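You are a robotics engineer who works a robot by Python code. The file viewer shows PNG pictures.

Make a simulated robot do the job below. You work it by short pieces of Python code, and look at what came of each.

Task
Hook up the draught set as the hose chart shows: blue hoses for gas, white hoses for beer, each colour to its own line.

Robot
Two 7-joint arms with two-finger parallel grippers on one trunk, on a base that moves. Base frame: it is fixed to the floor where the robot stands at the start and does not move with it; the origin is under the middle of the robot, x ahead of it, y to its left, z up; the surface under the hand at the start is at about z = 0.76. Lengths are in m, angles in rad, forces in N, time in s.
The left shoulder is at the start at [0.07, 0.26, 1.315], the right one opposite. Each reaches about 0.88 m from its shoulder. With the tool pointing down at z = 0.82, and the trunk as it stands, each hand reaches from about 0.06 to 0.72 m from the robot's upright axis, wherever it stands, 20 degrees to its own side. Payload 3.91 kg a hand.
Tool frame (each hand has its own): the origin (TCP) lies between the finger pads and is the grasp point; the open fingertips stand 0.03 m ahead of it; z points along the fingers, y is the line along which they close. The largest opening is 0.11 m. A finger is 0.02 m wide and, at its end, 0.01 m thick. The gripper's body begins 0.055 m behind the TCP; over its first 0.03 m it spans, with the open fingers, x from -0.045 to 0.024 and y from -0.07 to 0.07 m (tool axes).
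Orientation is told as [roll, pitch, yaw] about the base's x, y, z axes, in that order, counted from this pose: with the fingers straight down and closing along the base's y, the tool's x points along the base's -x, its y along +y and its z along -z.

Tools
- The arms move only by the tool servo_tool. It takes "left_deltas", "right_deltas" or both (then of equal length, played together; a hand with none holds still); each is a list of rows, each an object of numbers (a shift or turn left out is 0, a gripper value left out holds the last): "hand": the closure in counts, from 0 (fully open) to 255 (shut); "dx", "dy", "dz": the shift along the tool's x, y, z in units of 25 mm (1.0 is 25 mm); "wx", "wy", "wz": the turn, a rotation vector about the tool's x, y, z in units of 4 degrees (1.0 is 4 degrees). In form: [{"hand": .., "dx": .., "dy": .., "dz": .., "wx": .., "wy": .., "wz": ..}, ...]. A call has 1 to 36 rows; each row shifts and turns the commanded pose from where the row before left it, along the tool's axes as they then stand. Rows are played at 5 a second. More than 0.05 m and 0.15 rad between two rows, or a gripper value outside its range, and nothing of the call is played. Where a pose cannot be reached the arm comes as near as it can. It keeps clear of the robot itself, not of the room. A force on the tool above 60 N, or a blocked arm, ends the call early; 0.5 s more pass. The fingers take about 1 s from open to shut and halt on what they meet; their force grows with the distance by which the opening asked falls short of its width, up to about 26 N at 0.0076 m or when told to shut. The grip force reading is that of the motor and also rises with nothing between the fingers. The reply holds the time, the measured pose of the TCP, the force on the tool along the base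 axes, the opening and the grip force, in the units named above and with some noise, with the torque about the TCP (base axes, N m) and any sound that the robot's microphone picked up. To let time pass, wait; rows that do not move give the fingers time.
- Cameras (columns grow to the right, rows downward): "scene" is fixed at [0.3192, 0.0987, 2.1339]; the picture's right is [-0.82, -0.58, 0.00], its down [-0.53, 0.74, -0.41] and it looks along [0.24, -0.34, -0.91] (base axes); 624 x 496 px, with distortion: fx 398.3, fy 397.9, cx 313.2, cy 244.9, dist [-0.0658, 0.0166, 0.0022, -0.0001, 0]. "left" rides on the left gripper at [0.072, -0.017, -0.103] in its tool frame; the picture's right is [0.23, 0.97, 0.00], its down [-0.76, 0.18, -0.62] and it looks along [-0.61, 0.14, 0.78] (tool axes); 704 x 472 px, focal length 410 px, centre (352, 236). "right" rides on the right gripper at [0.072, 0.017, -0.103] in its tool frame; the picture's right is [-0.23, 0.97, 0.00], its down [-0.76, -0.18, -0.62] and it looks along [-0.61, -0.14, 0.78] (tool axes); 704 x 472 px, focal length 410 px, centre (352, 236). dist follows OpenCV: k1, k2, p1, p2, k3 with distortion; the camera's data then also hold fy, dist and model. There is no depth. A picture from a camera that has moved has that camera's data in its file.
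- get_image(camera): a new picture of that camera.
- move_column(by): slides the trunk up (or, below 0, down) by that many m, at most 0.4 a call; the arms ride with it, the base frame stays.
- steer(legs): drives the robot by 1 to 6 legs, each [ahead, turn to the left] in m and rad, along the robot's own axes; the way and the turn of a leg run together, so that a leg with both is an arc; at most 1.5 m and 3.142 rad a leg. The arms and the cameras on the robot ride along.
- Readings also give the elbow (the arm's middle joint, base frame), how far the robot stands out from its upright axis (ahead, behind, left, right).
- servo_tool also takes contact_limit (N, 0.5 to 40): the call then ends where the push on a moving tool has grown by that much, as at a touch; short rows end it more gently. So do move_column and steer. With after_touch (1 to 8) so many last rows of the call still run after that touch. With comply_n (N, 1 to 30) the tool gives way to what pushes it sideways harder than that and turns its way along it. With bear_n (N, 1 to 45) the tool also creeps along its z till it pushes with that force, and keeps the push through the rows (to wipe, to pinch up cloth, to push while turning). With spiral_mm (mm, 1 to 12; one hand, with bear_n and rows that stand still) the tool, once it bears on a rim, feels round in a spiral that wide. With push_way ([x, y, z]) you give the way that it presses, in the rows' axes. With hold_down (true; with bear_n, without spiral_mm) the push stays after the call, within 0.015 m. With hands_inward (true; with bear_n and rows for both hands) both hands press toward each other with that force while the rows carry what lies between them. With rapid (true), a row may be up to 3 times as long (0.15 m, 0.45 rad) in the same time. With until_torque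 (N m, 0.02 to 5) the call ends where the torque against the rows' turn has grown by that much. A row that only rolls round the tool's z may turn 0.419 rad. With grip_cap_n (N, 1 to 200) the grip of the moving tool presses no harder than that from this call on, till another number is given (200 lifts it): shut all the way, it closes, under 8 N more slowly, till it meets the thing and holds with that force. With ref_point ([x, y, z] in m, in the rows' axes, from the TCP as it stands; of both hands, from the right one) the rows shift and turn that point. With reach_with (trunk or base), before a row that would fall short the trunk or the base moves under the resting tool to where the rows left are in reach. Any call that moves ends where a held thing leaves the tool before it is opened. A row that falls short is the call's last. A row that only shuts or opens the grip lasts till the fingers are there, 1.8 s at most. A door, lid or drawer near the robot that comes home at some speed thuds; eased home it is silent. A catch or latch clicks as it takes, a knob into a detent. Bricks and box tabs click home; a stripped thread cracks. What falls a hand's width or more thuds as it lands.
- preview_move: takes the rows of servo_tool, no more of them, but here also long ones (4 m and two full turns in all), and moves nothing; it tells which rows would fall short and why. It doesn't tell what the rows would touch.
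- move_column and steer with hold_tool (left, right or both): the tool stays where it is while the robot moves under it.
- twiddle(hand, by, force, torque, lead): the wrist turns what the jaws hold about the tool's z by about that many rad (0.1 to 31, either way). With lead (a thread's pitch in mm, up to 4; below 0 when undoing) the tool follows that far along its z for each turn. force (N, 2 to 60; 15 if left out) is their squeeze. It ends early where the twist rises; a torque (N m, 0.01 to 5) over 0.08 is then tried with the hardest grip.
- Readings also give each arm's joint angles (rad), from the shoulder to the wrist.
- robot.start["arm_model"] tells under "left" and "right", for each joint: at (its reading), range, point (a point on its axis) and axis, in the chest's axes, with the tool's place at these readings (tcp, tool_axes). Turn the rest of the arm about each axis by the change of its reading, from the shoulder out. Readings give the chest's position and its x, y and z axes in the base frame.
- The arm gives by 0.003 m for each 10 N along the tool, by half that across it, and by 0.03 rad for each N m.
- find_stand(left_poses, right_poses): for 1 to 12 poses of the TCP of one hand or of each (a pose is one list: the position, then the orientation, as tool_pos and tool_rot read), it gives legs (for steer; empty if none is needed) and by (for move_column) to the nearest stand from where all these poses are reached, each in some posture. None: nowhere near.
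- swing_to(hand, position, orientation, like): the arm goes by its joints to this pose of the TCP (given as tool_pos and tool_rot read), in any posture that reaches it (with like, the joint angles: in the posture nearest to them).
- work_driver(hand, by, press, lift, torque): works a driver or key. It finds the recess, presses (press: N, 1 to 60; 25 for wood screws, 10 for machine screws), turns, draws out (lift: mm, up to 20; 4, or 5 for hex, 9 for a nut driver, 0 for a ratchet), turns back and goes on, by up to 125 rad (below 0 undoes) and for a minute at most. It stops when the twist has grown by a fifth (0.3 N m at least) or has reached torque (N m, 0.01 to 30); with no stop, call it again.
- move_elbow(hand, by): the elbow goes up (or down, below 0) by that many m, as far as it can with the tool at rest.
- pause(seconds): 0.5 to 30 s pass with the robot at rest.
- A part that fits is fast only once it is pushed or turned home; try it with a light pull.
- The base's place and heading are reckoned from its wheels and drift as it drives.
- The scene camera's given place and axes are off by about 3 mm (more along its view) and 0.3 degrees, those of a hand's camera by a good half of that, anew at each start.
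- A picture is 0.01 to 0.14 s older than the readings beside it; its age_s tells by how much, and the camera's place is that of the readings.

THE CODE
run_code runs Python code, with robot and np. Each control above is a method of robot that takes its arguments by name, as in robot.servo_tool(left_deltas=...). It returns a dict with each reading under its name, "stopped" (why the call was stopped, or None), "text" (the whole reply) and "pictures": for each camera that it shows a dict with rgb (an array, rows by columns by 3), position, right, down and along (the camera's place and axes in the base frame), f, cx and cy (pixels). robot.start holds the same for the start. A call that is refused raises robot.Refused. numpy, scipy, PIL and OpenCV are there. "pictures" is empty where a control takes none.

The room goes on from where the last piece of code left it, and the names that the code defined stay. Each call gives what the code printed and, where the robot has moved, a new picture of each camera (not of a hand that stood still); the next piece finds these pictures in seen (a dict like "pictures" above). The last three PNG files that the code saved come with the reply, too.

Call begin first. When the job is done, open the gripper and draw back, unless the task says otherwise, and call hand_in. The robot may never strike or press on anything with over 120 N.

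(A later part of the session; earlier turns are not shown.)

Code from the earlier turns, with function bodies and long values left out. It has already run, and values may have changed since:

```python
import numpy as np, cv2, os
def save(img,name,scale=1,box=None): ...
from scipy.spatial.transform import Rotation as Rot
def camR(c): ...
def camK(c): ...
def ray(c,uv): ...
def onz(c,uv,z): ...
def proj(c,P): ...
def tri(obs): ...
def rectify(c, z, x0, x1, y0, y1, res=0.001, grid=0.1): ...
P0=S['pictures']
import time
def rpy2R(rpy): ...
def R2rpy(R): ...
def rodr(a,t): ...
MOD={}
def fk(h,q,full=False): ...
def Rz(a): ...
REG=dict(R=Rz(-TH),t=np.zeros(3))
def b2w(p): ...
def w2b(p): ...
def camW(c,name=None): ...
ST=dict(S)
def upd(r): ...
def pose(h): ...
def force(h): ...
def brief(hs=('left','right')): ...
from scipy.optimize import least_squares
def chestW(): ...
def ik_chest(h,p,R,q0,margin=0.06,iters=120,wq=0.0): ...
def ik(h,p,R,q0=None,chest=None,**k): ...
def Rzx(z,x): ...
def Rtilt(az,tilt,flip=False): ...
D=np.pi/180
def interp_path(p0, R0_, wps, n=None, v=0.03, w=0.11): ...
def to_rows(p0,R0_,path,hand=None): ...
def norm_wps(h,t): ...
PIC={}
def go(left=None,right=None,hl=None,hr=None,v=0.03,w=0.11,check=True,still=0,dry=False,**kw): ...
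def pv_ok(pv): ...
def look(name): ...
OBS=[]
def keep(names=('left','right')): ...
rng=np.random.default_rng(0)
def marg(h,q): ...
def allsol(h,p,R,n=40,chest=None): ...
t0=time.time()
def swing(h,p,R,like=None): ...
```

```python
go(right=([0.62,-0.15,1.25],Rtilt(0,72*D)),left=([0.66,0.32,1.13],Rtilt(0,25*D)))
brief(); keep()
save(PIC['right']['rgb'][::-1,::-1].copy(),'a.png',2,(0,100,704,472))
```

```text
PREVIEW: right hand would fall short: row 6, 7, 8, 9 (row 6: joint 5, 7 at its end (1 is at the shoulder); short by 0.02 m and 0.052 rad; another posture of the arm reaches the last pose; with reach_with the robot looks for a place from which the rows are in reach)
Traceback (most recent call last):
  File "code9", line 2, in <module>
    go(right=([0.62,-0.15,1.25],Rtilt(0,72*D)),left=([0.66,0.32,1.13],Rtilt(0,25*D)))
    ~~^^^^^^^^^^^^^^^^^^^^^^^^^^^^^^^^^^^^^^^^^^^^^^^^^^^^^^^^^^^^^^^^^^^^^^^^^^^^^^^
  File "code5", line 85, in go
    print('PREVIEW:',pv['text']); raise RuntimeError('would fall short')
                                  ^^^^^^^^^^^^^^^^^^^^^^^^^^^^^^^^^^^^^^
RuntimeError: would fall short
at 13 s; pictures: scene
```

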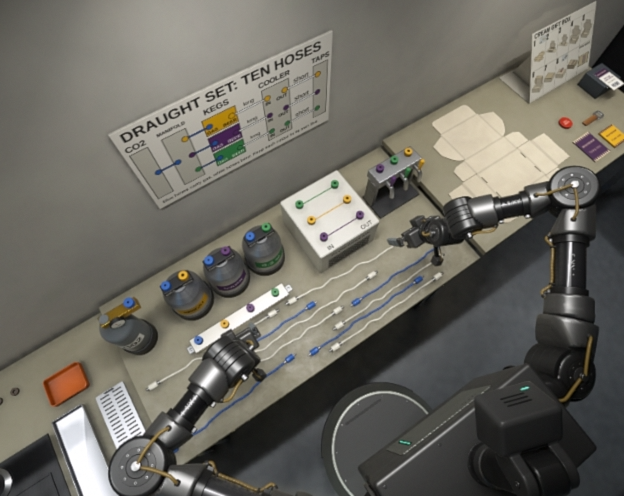

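```python
go(right=([0.74,-0.2,1.17],Rtilt(10*D,80*D)),left=([0.68,0.32,1.13],Rtilt(0,28*D)))
brief(); keep()
save(PIC['right']['rgb'][::-1,::-1].copy(),'a.png',2,(0,100,704,472))
```

```text
>> left joints allow a turn about the tool's z of: [5.585, -0.698] | right joints allow a turn about the tool's z of: [3.142, -5.061]
left p [0.6795 0.32   1.1324] z [ 0.472 -0.002 -0.882] x [-0.882 -0.008 -0.472] F [-0.3  0.8  0.1] open 0.1102 gf 0.0 q [ 1.79  0.67 -1.74  1.48 -1.2  -0.18  2.37] elb [0.37 0.47 1.37]
right p [ 0.7407 -0.1997  1.1714] z [ 0.97   0.17  -0.175] x [-0.171 -0.034 -0.985] F [ 0.3  0.1 -0.2] open 0.1097 gf 0.0 q [ 1.7   0.64 -2.12  1.73  0.16 -0.87  1.84] elb [ 0.39 -0.46  1.33]
t 15.6 stopped None chest z 1.3086
at 16 s; pictures: scene, right, left, a.png
```

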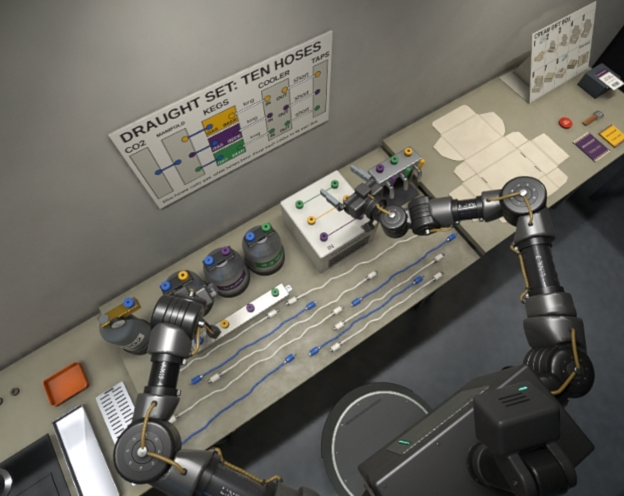

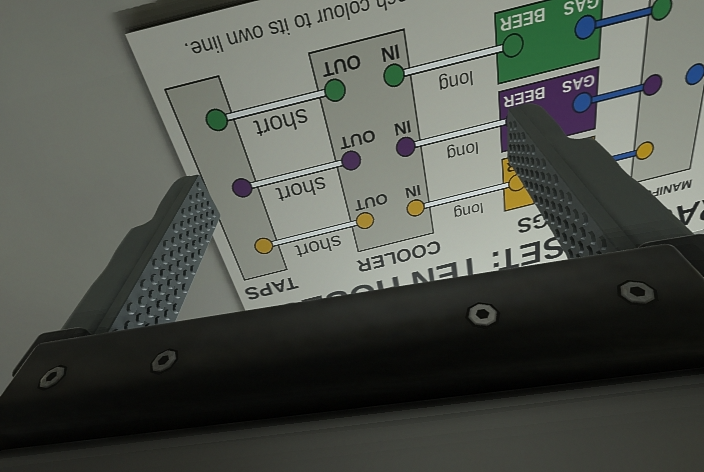

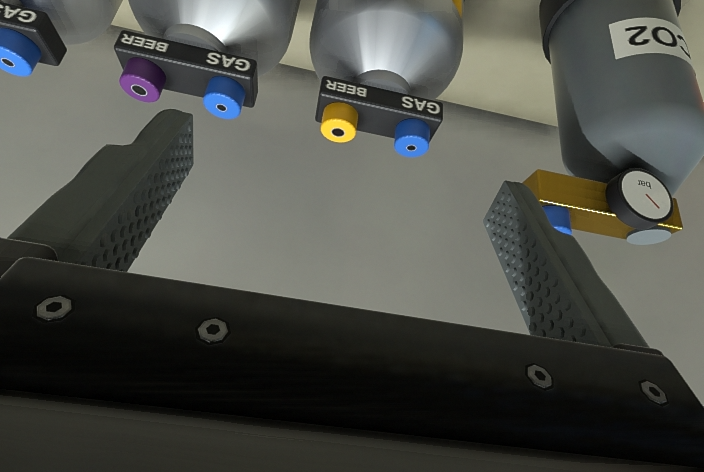

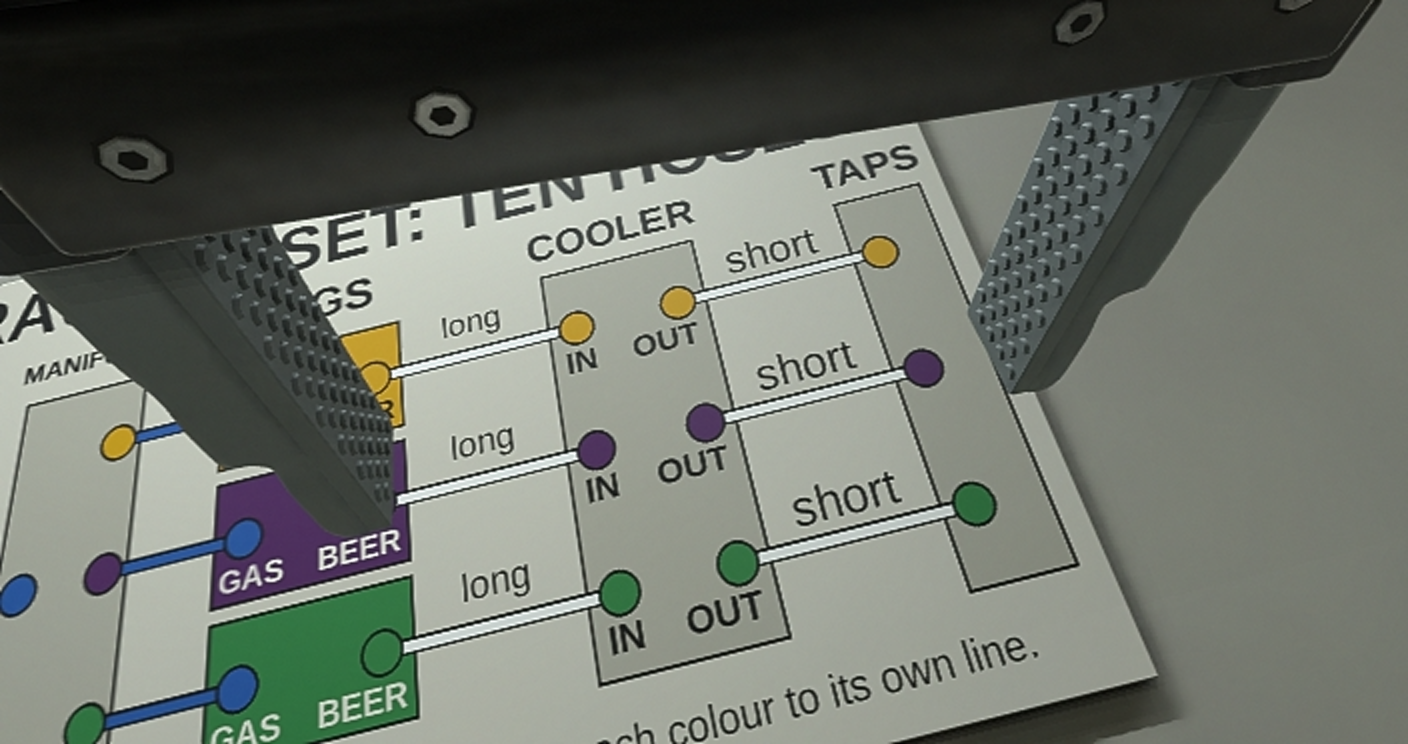

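```python
scW=camW(P0['scene'],'scene')
px={'co2':((156,689),1.05),'kYg':((303,622),.97),'kYb':((371,579),.97),'kPg':((474,520),.97),'kPb':((541,482),.97),'kGg':((639,424),.97),'kGb':((703,386),.97),
'mB':((433,840),.81),'mY':((538,774),.81),'mP':((641,710),.81),'mG':((741,648),.81),
'iP':((935,425),.937),'iY':((885,359),.937),'iG':((837,294),.937),'oP':((1080,338),.937),'oY':((1029,273),.937),'oG':((979,213),.937),
'tP':((1160,151),.963),'tG':((1217,118),.963),'tY':((1273,86),.963)}
SPX={k:np.array([90+(a[0]+.5)/4-.5,130+(a[1]+.5)/4-.5]) for k,(a,z) in px.items()}
SK={k:onz(scW,SPX[k],px[k][1]) for k in px}
print('kYg',tri([(scW,SPX['kYg']),(OBS[2],(411,147)),(OBS[0],(405,275))]))
print('kPb',tri([(scW,SPX['kPb']),(OBS[2],(139,89)),(OBS[0],(197,240))]))
for k in SK: print(k,SK[k])
def tryg(**k):
    try: go(**k); return True
    except RuntimeError as e: return False
Ls=[([0.74,0.45,1.17],Rtilt(0,25*D)),([0.74,0.2,1.09],Rtilt(0,20*D)),([0.74,0.1,1.08],Rtilt(-20*D,20*D)),([0.60,0.2,0.98],Rtilt(0,15*D)),([0.60,0.38,0.96],Rtilt(0,15*D))]
Rs=[([0.74,-0.22,1.08],Rtilt(0,25*D)),([0.72,-0.48,1.10],Rtilt(0,25*D)),([0.70,-0.40,1.08],Rtilt(-30*D,30*D)),([0.68,-0.2,1.06],Rtilt(0,15*D)),([0.70,-0.02,1.08],Rtilt(20*D,25*D))]
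for a,b in zip(Ls,Rs):
    if tryg(left=a,right=b,still=2): keep()
brief(); print(len(OBS))
def mosaic(ims,cols=3,s=0.6):
    ims=[cv2.resize(i,None,fx=s,fy=s,interpolation=cv2.INTER_AREA if s<1 else cv2.INTER_CUBIC) for i in ims]
    while len(ims)%cols: ims.append(np.zeros_like(ims[0]))
    return np.vstack([np.hstack(ims[i:i+cols]) for i in range(0,len(ims),cols)])
save(mosaic([c['rgb'][:340][::-1,::-1] for c in OBS[4:]],2,0.8),'a.png')
```

```text
kYg (array([0.831 , 0.3816, 0.9838]), [array([-1.6,  1.8]), array([-3.8,  0.7]), array([-3.8, -0.7])])
kPb (array([0.8393, 0.1698, 0.9807]), [array([-1.1,  0.3]), array([-1.5,  0.5]), array([-2.5, -1.7])])
co2 [0.8124 0.4759 1.05  ]
kYg [0.8404 0.377  0.97  ]
kYb [0.8435 0.3169 0.97  ]
kPg [0.8438 0.2261 0.97  ]
kPb [0.8438 0.1659 0.97  ]
kGg [0.8457 0.0747 0.97  ]
kGb [0.8472 0.0136 0.97  ]
mB [0.6856 0.3886 0.81  ]
mY [0.6871 0.2887 0.81  ]
mP [0.688  0.1883 0.81  ]
mG [0.6889 0.0881 0.81  ]
iP [ 0.7262 -0.1356  0.937 ]
iY [ 0.8013 -0.1347  0.937 ]
iG [ 0.8778 -0.1347  0.937 ]
oP [ 0.7272 -0.2858  0.937 ]
oY [ 0.8041 -0.2866  0.937 ]
oG [ 0.8793 -0.2852  0.937 ]
tP [ 0.8323 -0.4472  0.963 ]
tG [ 0.8332 -0.5127  0.963 ]
tY [ 0.8337 -0.5784  0.963 ]
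  >> left joints allow a turn about the tool's z of: [5.236, -1.396] | right joints allow a turn about the tool's z of: [0.873, -5.76]
  >> left joints allow a turn about the tool's z of: [5.76, -1.047] | right joints allow a turn about the tool's z of: [1.396, -5.236]
  >> left joints allow a turn about the tool's z of: [5.585, -4.363] | right joints allow a turn about the tool's z of: [0.349, -5.934]
  >> left joints allow a turn about the tool's z of: [5.934, -0.349] | right joints allow a turn about the tool's z of: [0.524, -5.76]
  >> left joints allow a turn about the tool's z of: [5.411, -0.873] | right joints allow a turn about the tool's z of: [1.222, -5.76]
left p [0.6001 0.3822 0.9583] z [ 0.26  -0.    -0.966] x [-0.966  0.001 -0.26 ] F [-0.2  0.1  0.2] open 0.1102 gf 0.2 q [ 1.45  0.8  -1.74  1.48 -1.1  -0.22  2.22] elb [0.35 0.51 1.28]
right p [ 0.6986 -0.0187  1.0807] z [ 0.397  0.147 -0.906] x [-0.85  -0.312 -0.423] F [-0.7 -0.4 -0.5] open 0.1097 gf 0.0 q [ 1.7   0.02 -1.86  1.07 -1.05 -0.04  2.31] elb [ 0.45 -0.24  1.36]
t 28.2 stopped None chest z 1.3177
14
at 28 s; pictures: scene, right, left, a.png
```

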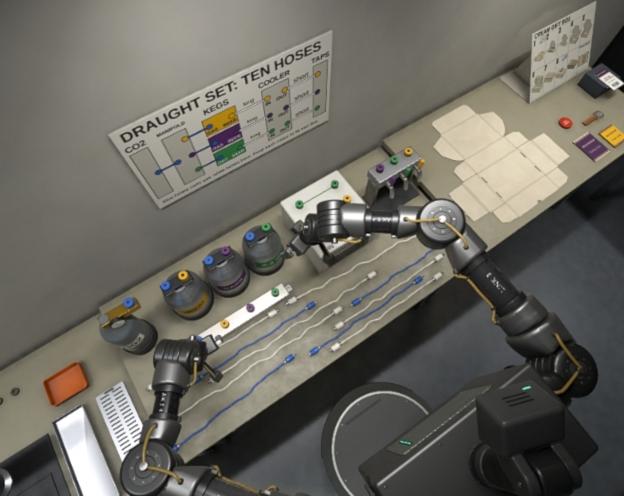

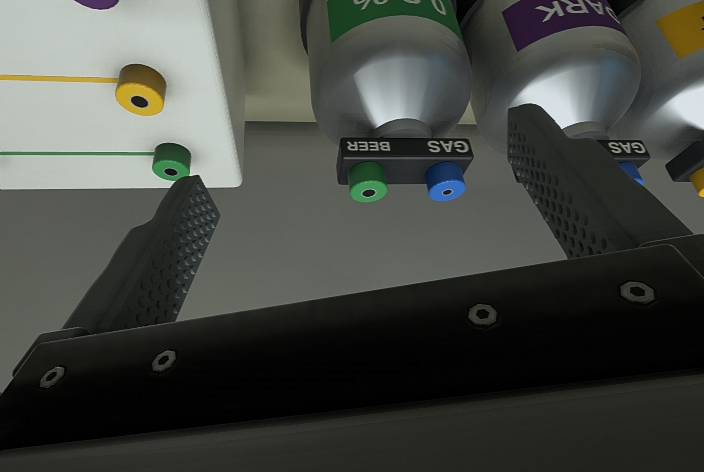

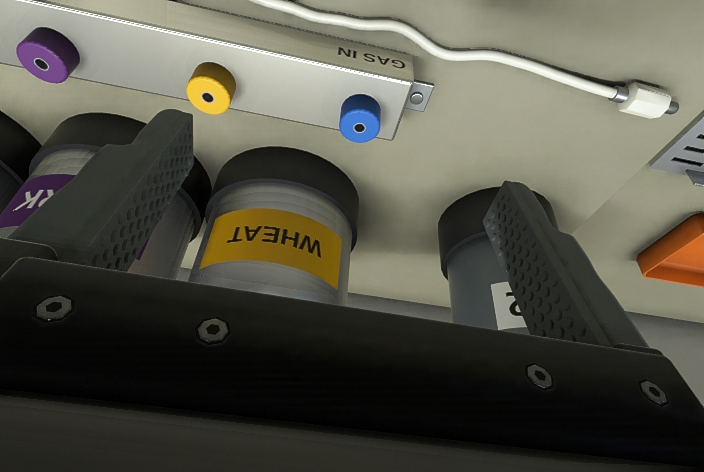

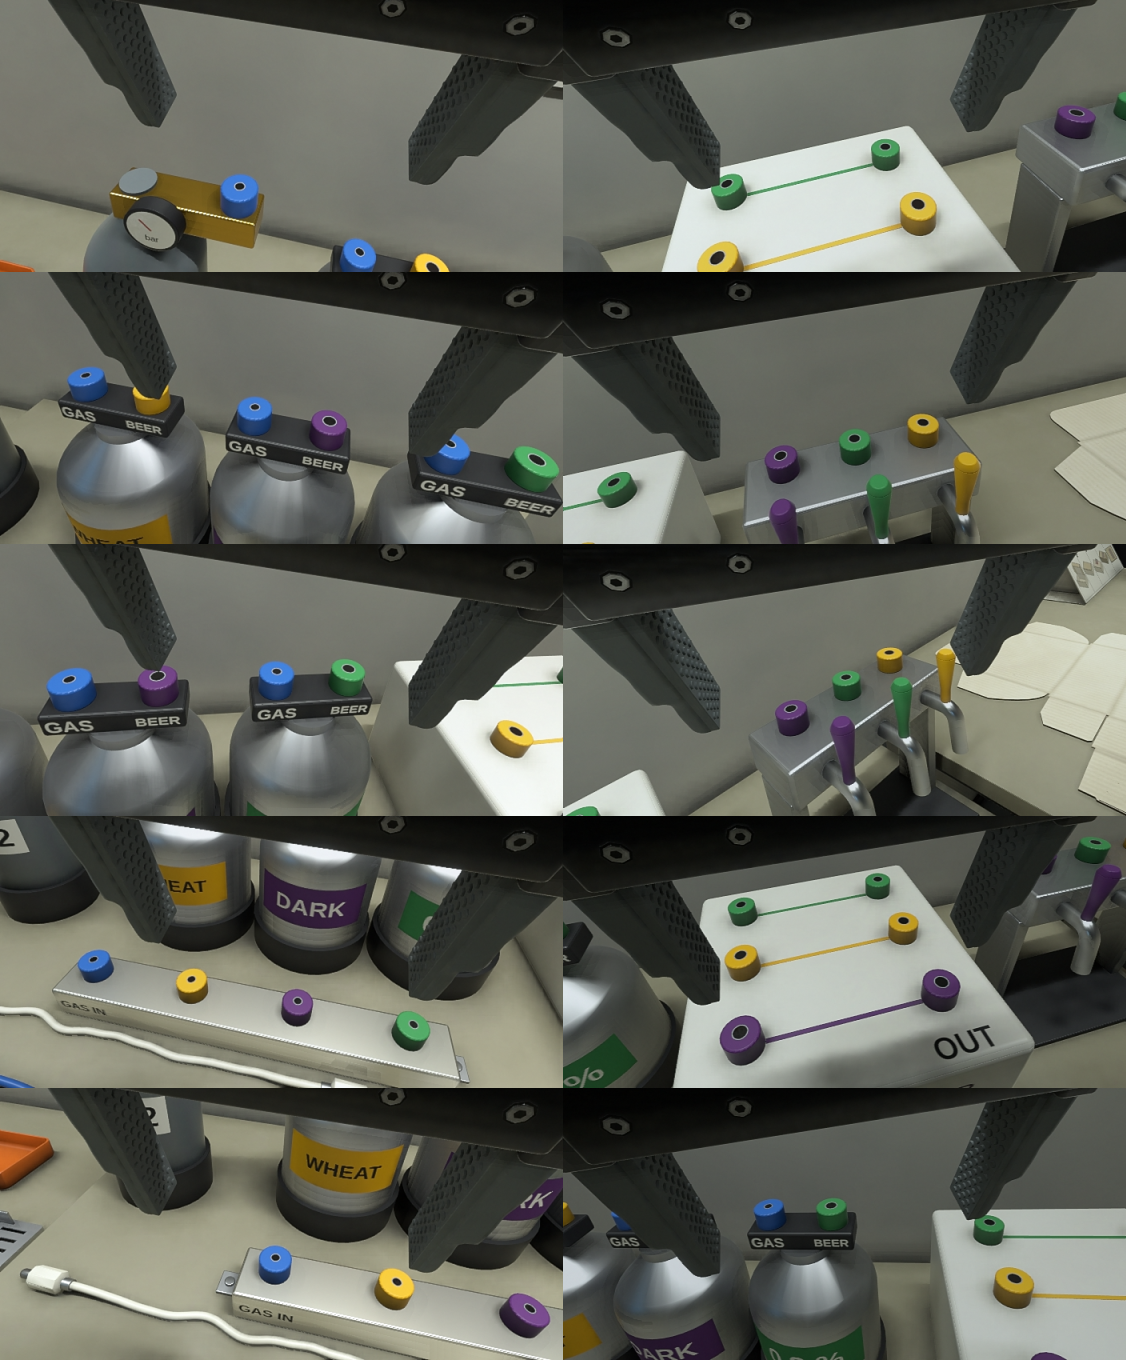

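```python
from scipy import ndimage as ndi
COL={'co2':'B','kYg':'B','kPg':'B','kGg':'B','mB':'B','kYb':'Y','kPb':'P','kGb':'G','mY':'Y','mP':'P','mG':'G'}
for k in SK:
    if k not in COL: COL[k]=k[1]
for k in ('kYg','kYb','kPg','kPb','kGg','kGb'): SK[k]=onz(scW,SPX[k],0.981)
HUE={'B':(100,118),'Y':(14,30),'G':(52,85),'P':(128,155)}
def colmask(rgb,col,smin=75):
    hsv=cv2.cvtColor(np.ascontiguousarray(rgb),cv2.COLOR_RGB2HSV)
    lo,hi=HUE[col]
    return (hsv[...,0]>=lo)&(hsv[...,0]<=hi)&(hsv[...,1]>=smin)&(hsv[...,2]>=35)
def patch(c,P,half=0.03,res=0.0002):
    g=np.arange(-half,half+1e-9,res)
    X,Y=np.meshgrid(P[0]-g,P[1]-g,indexing='ij')
    uv=proj(c,np.c_[X.ravel(),Y.ravel(),np.full(X.size,P[2])]).astype(np.float32)
    im=cv2.remap(c['rgb'],uv[:,0].reshape(X.shape),uv[:,1].reshape(X.shape),cv2.INTER_CUBIC)
    return im,(lambda r,cc: np.array([P[0]+half-r*res,P[1]+half-cc*res,P[2]]))
GAS=('co2','kYg','kPg','kGg','mB','mY','mP','mG')
def find_hole(c,k,P=None,half=0.03,dbg=False):
    P=SK[k] if P is None else P
    if (P-c['position'])@c['along']<0.03: return None
    uv=proj(c,P)
    if not(8<uv[0]<696 and 8<uv[1]<464): return None
    res=0.0002
    im,f=patch(c,P,half,res)
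    m=colmask(im,COL[k]); m=ndi.binary_opening(m,iterations=2)
    g=im.astype(float).max(2)
    # dark disc surrounded by colour
    rh=(0.0028 if k in GAS else 0.004)/res
    n=int(0.0105/res); yy,xx=np.mgrid[-n:n+1,-n:n+1]; rr=np.hypot(yy,xx)
    ann=((rr>0.0062/res)&(rr<0.0105/res)).astype(np.float32); ann/=ann.sum()
    dis=(rr<rh*0.8).astype(np.float32); dis/=dis.sum()
    a=cv2.filter2D(m.astype(np.float32),-1,ann); ga=cv2.filter2D(g.astype(np.float32),-1,ann); gd=cv2.filter2D(g.astype(np.float32),-1,dis)
    sc=(a>0.72)*a*(ga-gd)/(ga+10)
    r,cc=np.unravel_index(sc.argmax(),sc.shape)
    if sc.max()<0.3: return None
    Y,X=np.mgrid[:g.shape[0],:g.shape[1]]
    for it in range(6):
        d=np.hypot(Y-r,X-cc); ring=(d>rh*1.0)&(d<rh*1.45)
        lo=np.median(g[d<rh*0.5]); hi=np.median(g[ring])
        w=np.clip((lo+0.7*(hi-lo)-g)/(0.4*(hi-lo)+1e-6),0,1)*(d<rh*1.35)
        r,cc=(w*Y).sum()/w.sum(),(w*X).sum()/w.sum()
    Q=f(r,cc)
    o=dict(uv=proj(c,Q),P=Q,rad=np.sqrt(w.sum()/np.pi)*res,sc=sc.max(),a=a[int(r),int(cc)])
    if dbg:
        im=im.copy(); cv2.drawMarker(im,(int(round(cc)),int(round(r))),(255,0,0),0,14,1); cv2.putText(im,k,(4,30),0,1,(255,255,255),2); o['im']=im
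    return o
DET=[];ims=[]
for i,c in enumerate(OBS):
    for k in SK:
        o=find_hole(c,k,dbg=True)
        if o: DET.append((i,k,o['uv'])); ims.append(o['im']); print(i,c['name'],k,((o['P']-SK[k])*1000)[:2].round(1),round(o['rad']*1000,2),round(float(o['a']),2))
save(mosaic(ims,10,0.45),'a.png')
```

```text
0 left kYg [ 6.4 12.8] 2.58 1.0
0 left kYb [ 5.  10.2] 3.98 1.0
0 left kPg [7.3 7.1] 2.6 1.0
0 left kPb [9.  4.3] 3.85 0.78
0 left mB [-3.5  9.1] 3.08 1.0
0 left mY [-2.6  7.4] 3.18 1.0
1 right iP [-2.6  6.4] 4.46 0.98
1 right oP [-1.7  6.5] 4.42 0.99
1 right oY [-4.3  8.6] 4.35 1.0
1 right oG [-6.   8.8] 3.88 1.0
1 right tP [4.1 7.3] 3.88 0.87
1 right tG [3.8 7.2] 3.81 0.99
2 left kYg [-1.5 10. ] 2.97 1.0
2 left kYb [-3.   8.3] 4.58 1.0
2 left kPg [-0.8  6.3] 3.07 1.0
2 left kPb [0.8 4.5] 4.59 0.97
4 left co2 [-3.8  9.4] 3.22 1.0
4 left kYg [-2.9  6.3] 3.21 1.0
4 left kYb [-5.   4.6] 4.0 0.63
5 right iY [-2.4  8.2] 4.76 1.0
5 right iG [-4.   9.6] 4.58 0.95
5 right oY [-2.4  9.8] 4.73 1.0
5 right oG [-2.8  9.9] 4.52 1.0
5 right tP [2.  5.5] 4.56 0.97
6 left kYg [-2.1 14. ] 3.08 1.0
6 left kYb [-9.3  1.7] 4.26 0.57
6 left kPg [-1.9  9.5] 3.18 1.0
6 left kPb [-0.4  7.6] 4.7 0.99
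6 left kGb [-0.1  4.5] 4.7 1.0
7 right oG [-1.1 11.5] 4.58 1.0
7 right tP [ 3.4 12.3] 4.68 0.99
7 right tG [ 3.7 11.3] 4.66 1.0
7 right tY [ 4.5 10.6] 4.68 1.0
8 left kPg [-1.1 10.6] 3.2 1.0
8 left kPb [0.3 8.7] 4.7 0.87
8 left kGg [0.4 6.8] 3.19 1.0
8 left kGb [0.4 5.7] 4.66 1.0
8 left iY [1.5 3.5] 4.65 1.0
9 right tP [3.  8.5] 4.62 0.98
9 right tG [3.2 7.7] 4.5 1.0
9 right tY [3.8 7.4] 4.49 1.0
10 left mB [-3.2 12.6] 3.08 1.0
10 left mY [-2.5 10.1] 3.21 1.0
10 left mP [-1.2  8.2] 3.21 1.0
10 left mG [0.2 6.3] 3.23 1.0
11 right iP [-2.1  7.9] 4.76 1.0
11 right iY [-2.3  8.3] 4.68 1.0
11 right iG [-4.2  9.6] 4.49 1.0
11 right oP [-0.5  7.7] 4.7 1.0
11 right oY [-2.6 10. ] 4.63 1.0
11 right oG [-3.5 10.2] 4.46 1.0
11 right tG [2.5 5.2] 4.38 1.0
12 left mB [-2.1  7.3] 3.21 1.0
12 left mY [-1.4  4.6] 3.26 1.0
12 left mP [-0.2  2.4] 3.21 1.0
13 right kGg [-4.8  8. ] 3.01 1.0
13 right kGb [-5.   8.2] 4.54 1.0
13 right iY [-3.   7.4] 4.7 1.0
13 right iG [-5.1  9.1] 4.5 1.0
at 28 s; pictures: a.png
```

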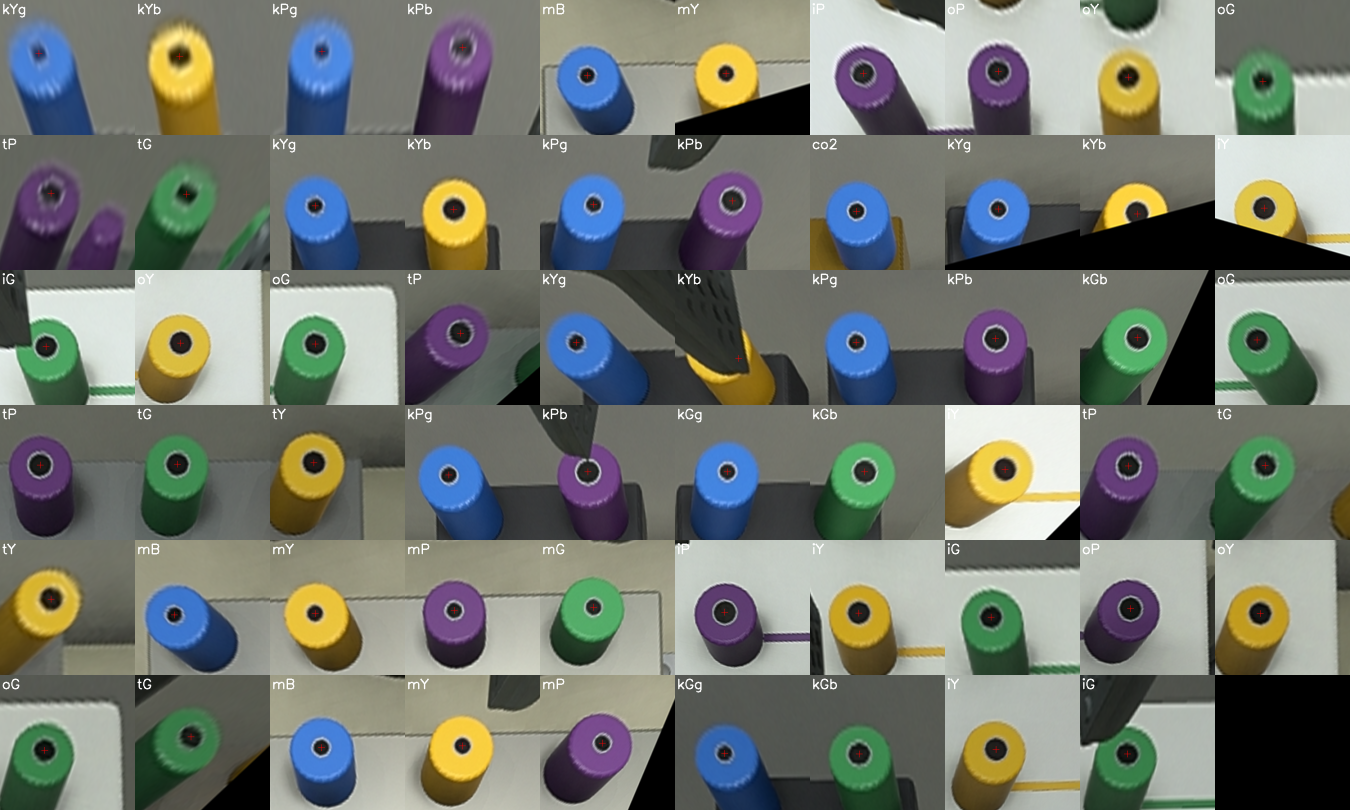

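```python
ps=[];rs=[];cs=[];ca=[]
for i in range(8):
    upd(robot.pause(seconds=0.5)); p,R=pose('left'); ps.append(p); rs.append(R2rpy(R)); c=look('left'); cs.append(c['position']); ca.append(Rot.from_matrix(camR(c)).as_rotvec())
print(np.std(ps,0)*1000,np.std(rs,0)*1000,np.std(cs,0)*1000,np.std(ca,0)*1000)
for c in OBS[:6]:
    p,R=c['pose']; print(c['name'],R.T@(c['position']-p),(R.T@camR(c)).T.ravel())
DET=[d for d in DET if (d[0],d[1]) not in ((4,'kYb'),(6,'kYb'),(0,'kPb'),(8,'kPb'))]
KEYS=list(SK)
def corr(c,he,dp=np.zeros(6)):
    d=dict(c); R=camR(c); x=he+dp
    d['position']=c['position']+R@x[:3]; R2=R@Rot.from_rotvec(x[3:]).as_matrix()
    d['right'],d['down'],d['along']=R2.T
    return d
def ba(OBS,DET,verbose=True):
    nO=len(OBS)
    def unpack(x):
        return x[:60].reshape(20,3),{'left':x[60:66],'right':x[66:72]},x[72:78],x[78:].reshape(nO,6)
    def res(x):
        P,he,hs,dp=unpack(x); cs=[corr(c,he[c['name']],dp[i]) for i,c in enumerate(OBS)]
        r=[(proj(cs[i],P[KEYS.index(k)])-uv)/0.3 for i,k,uv in DET]
        s=corr(scW0,hs)
        r+=[(proj(s,P[j])-SPX[k])/0.5 for j,k in enumerate(KEYS)]
        r+=[x[60:72]/np.tile([.0018]*3+[.003]*3,2),hs/np.array([.01]*3+[.02]*3),(dp/np.array([.0004]*3+[.001]*3)).ravel()]
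        for grp in (['kYg','kYb','kPg','kPb','kGg','kGb'],['mB','mY','mP','mG'],['iP','iY','iG','oP','oY','oG'],['tP','tG','tY']):
            z=P[[KEYS.index(k) for k in grp],2]; r.append((z-z.mean())/0.0003)
        return np.concatenate(r)
    x0=np.r_[np.array([SK[k] for k in KEYS]).ravel(),np.zeros(18+6*nO)]
    s=least_squares(res,x0,loss='soft_l1',x_scale=1e-3)
    P,he,hs,dp=unpack(s.x); cov=np.sqrt(np.diag(np.linalg.inv(s.jac.T@s.jac)))
    print('rms px',np.sqrt(np.mean((res(s.x)[:2*len(DET)]*0.3)**2)))
    for j,k in enumerate(KEYS): print(k,P[j],(cov[3*j:3*j+3]*1000).round(1))
    print('he',{k:(v*1000).round(2) for k,v in he.items()},(cov[60:72]*1000).round(1),'scene',hs*1000)
    print('dp rms',np.sqrt((dp**2).mean(0))*1000)
    return P,he,hs
scW0=scW
Pb,HE,HS=ba(OBS,DET)
```

```text
[0.0445 0.0314 0.0331] [0. 0. 0.] [0.0429 0.0187 0.0331] [0.0473 0.0318 0.0821]
left [ 0.0727 -0.0145 -0.1045] [ 0.2284  0.9736  0.0022 -0.7609  0.1798 -0.6235 -0.6073  0.1408  0.7819]
right [ 0.0729  0.0165 -0.1024] [-0.2277  0.9737  0.0004 -0.7614 -0.1778 -0.6235 -0.6071 -0.1424  0.7819]
left [ 0.0734 -0.0161 -0.1021] [ 0.2287  0.9735  0.0023 -0.7602  0.18   -0.6244 -0.6082  0.141   0.7812]
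right [ 0.0734  0.0157 -0.1031] [-0.2285  0.9735  0.0004 -0.762  -0.1786 -0.6225 -0.6059 -0.1425  0.7827]
left [ 0.0728 -0.0163 -0.1038] [ 0.2252  0.9744 -0.0006 -0.7626  0.1758 -0.6224 -0.6064  0.1406  0.7827]
right [ 0.0727  0.0169 -0.1046] [-0.2259  0.9741  0.0002 -0.7621 -0.1767 -0.623  -0.6069 -0.141   0.7823]
rms px 0.052163774609234215
co2 [0.8031 0.4831 1.053 ] [4.7 1.9 5. ]
kYg [0.8273 0.3824 0.9838] [1.2 1.2 1.4]
kYb [0.8288 0.3226 0.9837] [1.3 1.2 1.4]
kPg [0.8309 0.2328 0.9836] [1.1 1.1 1.4]
kPb [0.8321 0.173  0.9837] [1.1 1.1 1.4]
kGg [0.8339 0.0833 0.9837] [1.1 1.1 1.4]
kGb [0.8353 0.0234 0.9837] [1.1 1.1 1.4]
mB [0.6771 0.3939 0.8148] [1.3 1.2 1.5]
mY [0.6791 0.2944 0.8148] [1.2 1.1 1.5]
mP [0.6811 0.195  0.8147] [1.2 1.1 1.5]
mG [0.6831 0.0958 0.8148] [1.3 1.3 1.5]
iP [ 0.7239 -0.1283  0.9387] [1.  1.  1.3]
iY [ 0.7986 -0.1268  0.9388] [1.1 1.  1.3]
iG [ 0.8736 -0.1253  0.9387] [1.2 1.1 1.3]
oP [ 0.727  -0.2784  0.9386] [1.  1.  1.3]
oY [ 0.8019 -0.2767  0.9387] [1.1 1.1 1.3]
oG [ 0.8767 -0.2751  0.9387] [1.3 1.1 1.3]
tP [ 0.8302 -0.4361  0.9686] [1.1 1.1 1.4]
tG [ 0.8316 -0.501   0.9685] [1.2 1.2 1.4]
tY [ 0.8332 -0.5659  0.9685] [1.3 1.3 1.5]
he {'left': array([-0.46, -2.39,  0.79, -0.33, -1.1 ,  1.3 ]), 'right': array([-0.12,  0.31, -0.42, -3.81,  1.59, -1.69])} [1.1 1.4 1.  2.3 1.7 1.1 1.1 1.3 0.9 2.6 2.  1.3] scene [ 1.2225  1.4678 -0.9347 -2.9502 -4.1409 -9.2568]
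dp rms [0.2175 0.1446 0.0844 0.3089 0.4018 0.2347]
at 32 s; pictures: scene
```

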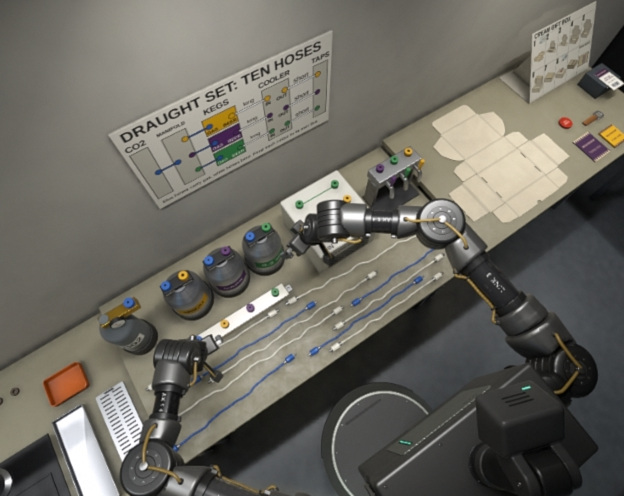

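```python
for i in range(3):
    upd(robot.pause(seconds=0.5))
    for h in ('left','right'):
        p,R=pose(h); c=look(h); pc,Rc=chestW(); pf,Rf=fk(h,ST[h+'_joint angles'])
        print(h,R.T@(c['position']-p),(R.T@camR(c)).T.ravel(),(pc+Rc@pf-p)*1000)
for i in range(4):
    r=upd(robot.servo_tool(left_deltas=[{'dx':0.}],right_deltas=[{'dx':0.}]))
    for h in ('left','right'):
        p,R=pose(h); c=camW(r['pictures'][h]) if h in r['pictures'] else look(h)
        print(h,p,R.T@(c['position']-p),c['position'],list(r['pictures']))
print(r['text'])
```

```text
left [ 0.072  -0.0176 -0.1037] [ 0.2257  0.9742  0.0002 -0.7621  0.1767 -0.6228 -0.6069  0.1404  0.7824] [-0.1762 -0.175  -0.4632]
right [ 0.0722  0.0173 -0.1031] [-0.2285  0.9736  0.0005 -0.7608 -0.1781 -0.624  -0.6074 -0.143   0.7815] [0.0818 0.2012 0.5683]
left [ 0.072  -0.0176 -0.1037] [ 0.2257  0.9742  0.0002 -0.7621  0.1767 -0.6228 -0.6069  0.1404  0.7823] [-0.1762 -0.175  -0.4632]
right [ 0.0722  0.0173 -0.1031] [-0.2285  0.9736  0.0005 -0.7608 -0.1781 -0.624  -0.6074 -0.143   0.7815] [0.0818 0.2012 0.5683]
left [ 0.072  -0.0176 -0.1037] [ 0.2257  0.9742  0.0002 -0.7621  0.1767 -0.6228 -0.6069  0.1404  0.7824] [-0.1762 -0.175  -0.4632]
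right [ 0.0722  0.0173 -0.1031] [-0.2285  0.9736  0.0005 -0.7608 -0.1781 -0.624  -0.6074 -0.143   0.7815] [0.0818 0.2012 0.5683]
left [0.6003 0.3821 0.9581] [ 0.072  -0.0176 -0.1037] [0.5037 0.3646 1.0395] []
right [ 0.6987 -0.0186  1.0804] [ 0.0722  0.0173 -0.1031] [ 0.5905 -0.0401  1.1436] []
left [0.6003 0.3821 0.9581] [ 0.072  -0.0176 -0.1037] [0.5037 0.3646 1.0395] []
right [ 0.6987 -0.0186  1.0804] [ 0.0722  0.0173 -0.1031] [ 0.5905 -0.0401  1.1436] []
left [0.6003 0.3821 0.9581] [ 0.072  -0.0176 -0.1037] [0.5037 0.3646 1.0395] []
right [ 0.6987 -0.0186  1.0804] [ 0.0722  0.0173 -0.1031] [ 0.5905 -0.0401  1.1436] []
left [0.6003 0.3821 0.9581] [ 0.072  -0.0176 -0.1037] [0.5037 0.3646 1.0395] []
right [ 0.6987 -0.0186  1.0804] [ 0.0722  0.0173 -0.1031] [ 0.5905 -0.0401  1.1436] []
t: 35.0
left_tool_pos: [0.6985, 0.1357, 0.9581]
left_tool_rot: [0.0, -0.263, -0.376]
left_force: [-0.5, 0.0, -0.6]
left_mean force: [0.01, 0.06, 0.36]
left_moment: [0.02, -0.04, 0.02]
left_opening: 0.1102
left_gripper_force: 0.1
left_joint angles: [1.454, 0.805, -1.744, 1.485, -1.1, -0.22, 2.215]
left_elbow: [0.5141, 0.346, 1.2778]
right_tool_pos: [0.6433, -0.2732, 1.0804]
right_tool_rot: [0.0, -0.434, -0.021]
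right_force: [-0.2, 0.7, 0.9]
right_mean force: [0.46, 0.54, -0.25]
right_moment: [-0.02, 0.03, -0.01]
right_opening: 0.1097
right_gripper_force: 0.0
right_joint angles: [1.703, 0.026, -1.859, 1.075, -1.054, -0.04, 2.313]
right_elbow: [0.33, -0.3865, 1.3584]
left joints allow a turn about the tool's z of: [5.411, -0.873]
right joints allow a turn about the tool's z of: [1.222, -5.76]
trunk travel left (down, up): [-0.827, 0.113]
robot x, y, heading: [-0.0012, -0.0008, -0.373]
stands out: [0.741, 0.284, 0.587, 0.324]
chest position: [0.0003, 0.0001, 1.3177]
chest axes: [[0.9322, -0.3618, -0.0002], [0.3618, 0.9322, -0.0002], [0.0003, 0.0001, 1.0]]
at 35 s; pictures: scene
```

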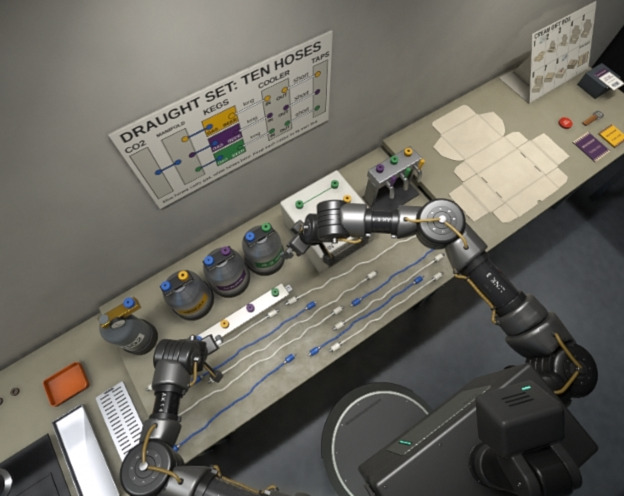

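```python
def ba(OBS,DET,sp=.0004,sr=.001,spx=0.3,verbose=True):
    nO=len(OBS)
    def unpack(x):
        return x[:60].reshape(20,3),{'left':x[60:66],'right':x[66:72]},x[72:78],x[78:].reshape(nO,6)
    def res(x):
        P,he,hs,dp=unpack(x); cs=[corr(c,he[c['name']],dp[i]) for i,c in enumerate(OBS)]
        r=[(proj(cs[i],P[KEYS.index(k)])-uv)/spx for i,k,uv in DET]
        s=corr(scW0,hs)
        r+=[(proj(s,P[j])-SPX[k])/0.5 for j,k in enumerate(KEYS)]
        r+=[x[60:72]/np.tile([.0018]*3+[.003]*3,2),hs/np.array([.01]*3+[.02]*3),(dp/np.array([sp]*3+[sr]*3)).ravel()]
        for grp in (['kYg','kYb','kPg','kPb','kGg','kGb'],['mB','mY','mP','mG'],['iP','iY','iG','oP','oY','oG'],['tP','tG','tY']):
            z=P[[KEYS.index(k) for k in grp],2]; r.append((z-z.mean())/0.0002)
        return np.concatenate(r)
    x0=np.r_[np.array([SK[k] for k in KEYS]).ravel(),np.zeros(18+6*nO)]
    s=least_squares(res,x0,loss='soft_l1',x_scale=1e-3)
    P,he,hs,dp=unpack(s.x); cov=np.sqrt(np.diag(np.linalg.inv(s.jac.T@s.jac)))
    print('rms px',np.sqrt(np.mean((res(s.x)[:2*len(DET)]*spx)**2)))
    if verbose:
        for j,k in enumerate(KEYS): print(k,P[j],(cov[3*j:3*j+3]*1000).round(1))
    print('he',{k:(v*1000).round(2) for k,v in he.items()},(cov[60:72]*1000).round(1),'scene',hs*1000)
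    print('dp rms',np.sqrt((dp**2).mean(0))*1000)
    return P,he,hs
ba(OBS,DET,1e-5,1e-5,verbose=False)
for h in ('left','right'):
    a=np.array([c['pose'][1].T@(c['position']-c['pose'][0]) for c in OBS if c['name']==h]); print(h,a.mean(0),a.std(0))
    b=Rot.from_matrix([c['pose'][1].T@camR(c) for c in OBS if c['name']==h]); print(b.mean().as_matrix().T, (b*b.mean().inv()).as_rotvec().std(0))
for k,j in zip(KEYS,range(20)): SK[k]=Pb[j]
scW=corr(scW0,HS)
def scene():
    r=robot.get_image(camera='scene'); c=dict(scW); c['rgb']=r['pictures']['scene']['rgb']; return c
go(left=([0.58,0.38,0.98],None),right=([0.55,-0.2,1.05],Rtilt(0,20*D)))
go(left=([0.56,0.52,0.86],Rtilt(0,10*D)),right=([0.48,-0.42,0.87],Rtilt(0,10*D)),still=2)
keep(); brief()
```

```text
rms px 0.2888409191269406
he {'left': array([ 0.06, -5.44,  0.77, -1.89, -1.38,  1.82]), 'right': array([-1.95, -3.72, -0.67, -8.53,  8.39, -1.1 ])} [0.7 0.8 0.6 1.4 1.2 0.6 0.9 0.9 0.5 1.4 1.6 0.8] scene [  2.0816   1.3202   1.826   -4.4993  -4.6027 -10.621 ]
dp rms [0.0009 0.0006 0.0002 0.0002 0.0003 0.0001]
left [ 0.0726 -0.0161 -0.1035] [0.0005 0.0009 0.0007]
[[ 0.2268  0.974   0.0002]
 [-0.7618  0.1775 -0.623 ]
 [-0.6068  0.1411  0.7822]] [0.0011 0.001  0.0015]
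right [ 0.0728  0.017  -0.1034] [0.0005 0.0008 0.0009]
[[-0.2274  0.9738  0.0008]
 [-0.7619 -0.1774 -0.6229]
 [-0.6065 -0.1423  0.7823]] [0.0005 0.0016 0.0009]
  >> left joints allow a turn about the tool's z of: [5.411, -0.698] | right joints allow a turn about the tool's z of: [0.0, -6.109]
  >> left joints allow a turn about the tool's z of: [5.061, -1.396] | right joints allow a turn about the tool's z of: [0.698, -5.411]
left p [0.559  0.5183 0.8602] z [ 0.174  0.    -0.985] x [-0.985  0.005 -0.174] F [-0.3 -0.6 -0.4] open 0.1102 gf 0.1 q [ 1.27  0.91 -1.82  1.16 -0.88 -0.02  1.84] elb [0.31 0.54 1.24]
right p [ 0.4752 -0.4212  0.8691] z [ 0.178 -0.002 -0.984] x [-0.984 -0.002 -0.178] F [-0.1 -0.2 -0.1] open 0.1097 gf 0.1 q [ 1.39  1.   -2.04  1.74 -0.84 -0.31  2.25] elb [ 0.29 -0.56  1.26]
t 40.4 stopped None chest z 1.3193
at 40 s; pictures: scene, right, left
```

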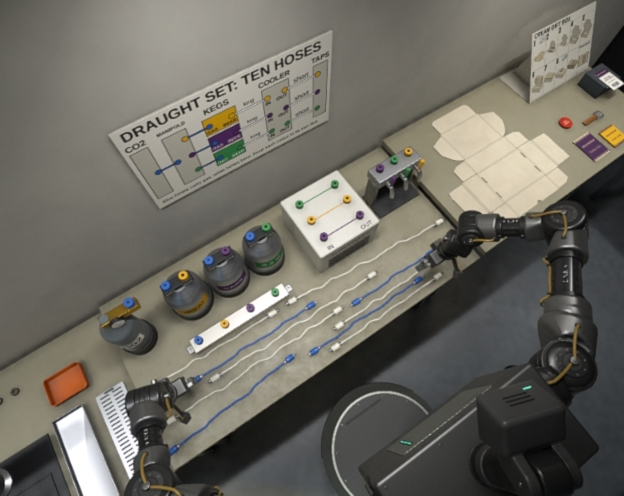

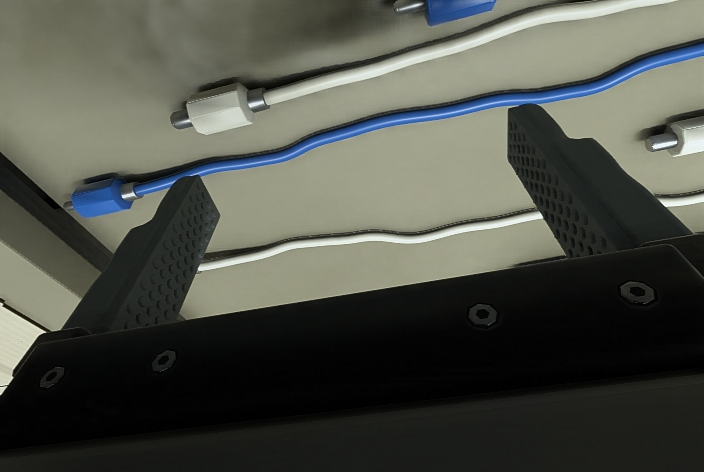

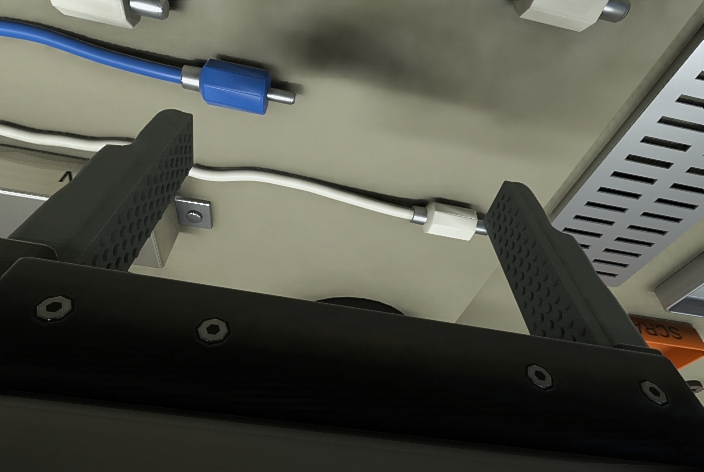

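```python
def camW(c,name=None):
    d=dict(c)
    if name=='scene' or 'dist' in c:
        d=dict(scW); d['rgb']=c['rgb']; return d
    Rr=REG['R']; d['position']=b2w(c['position'])
    for k in ('right','down','along'): d[k]=Rr@np.array(c[k])
    d['raw']=dict(d)
    if name in HE: d=corr(d,HE[name])
    d['name']=name
    return d
cl=look('left'); cr=look('right')
a=rectify(cl,0.77,0.535,0.605,0.43,0.51,0.0001,0.01)
b=rectify(cr,0.77,0.46,0.53,-0.54,-0.46,0.0001,0.01)
print(onz(cl,(235,85),0.77),onz(cr,(215,110),0.77))
save(np.hstack([a,b]),'a.png')
save(rectify(scene(),0.77,0.35,1.0,-0.7,0.7,0.001),'b.png')
```

```text
[0.5752 0.4619 0.77  ] [ 0.4842 -0.4903  0.77  ]
at 40 s; pictures: a.png, b.png
```

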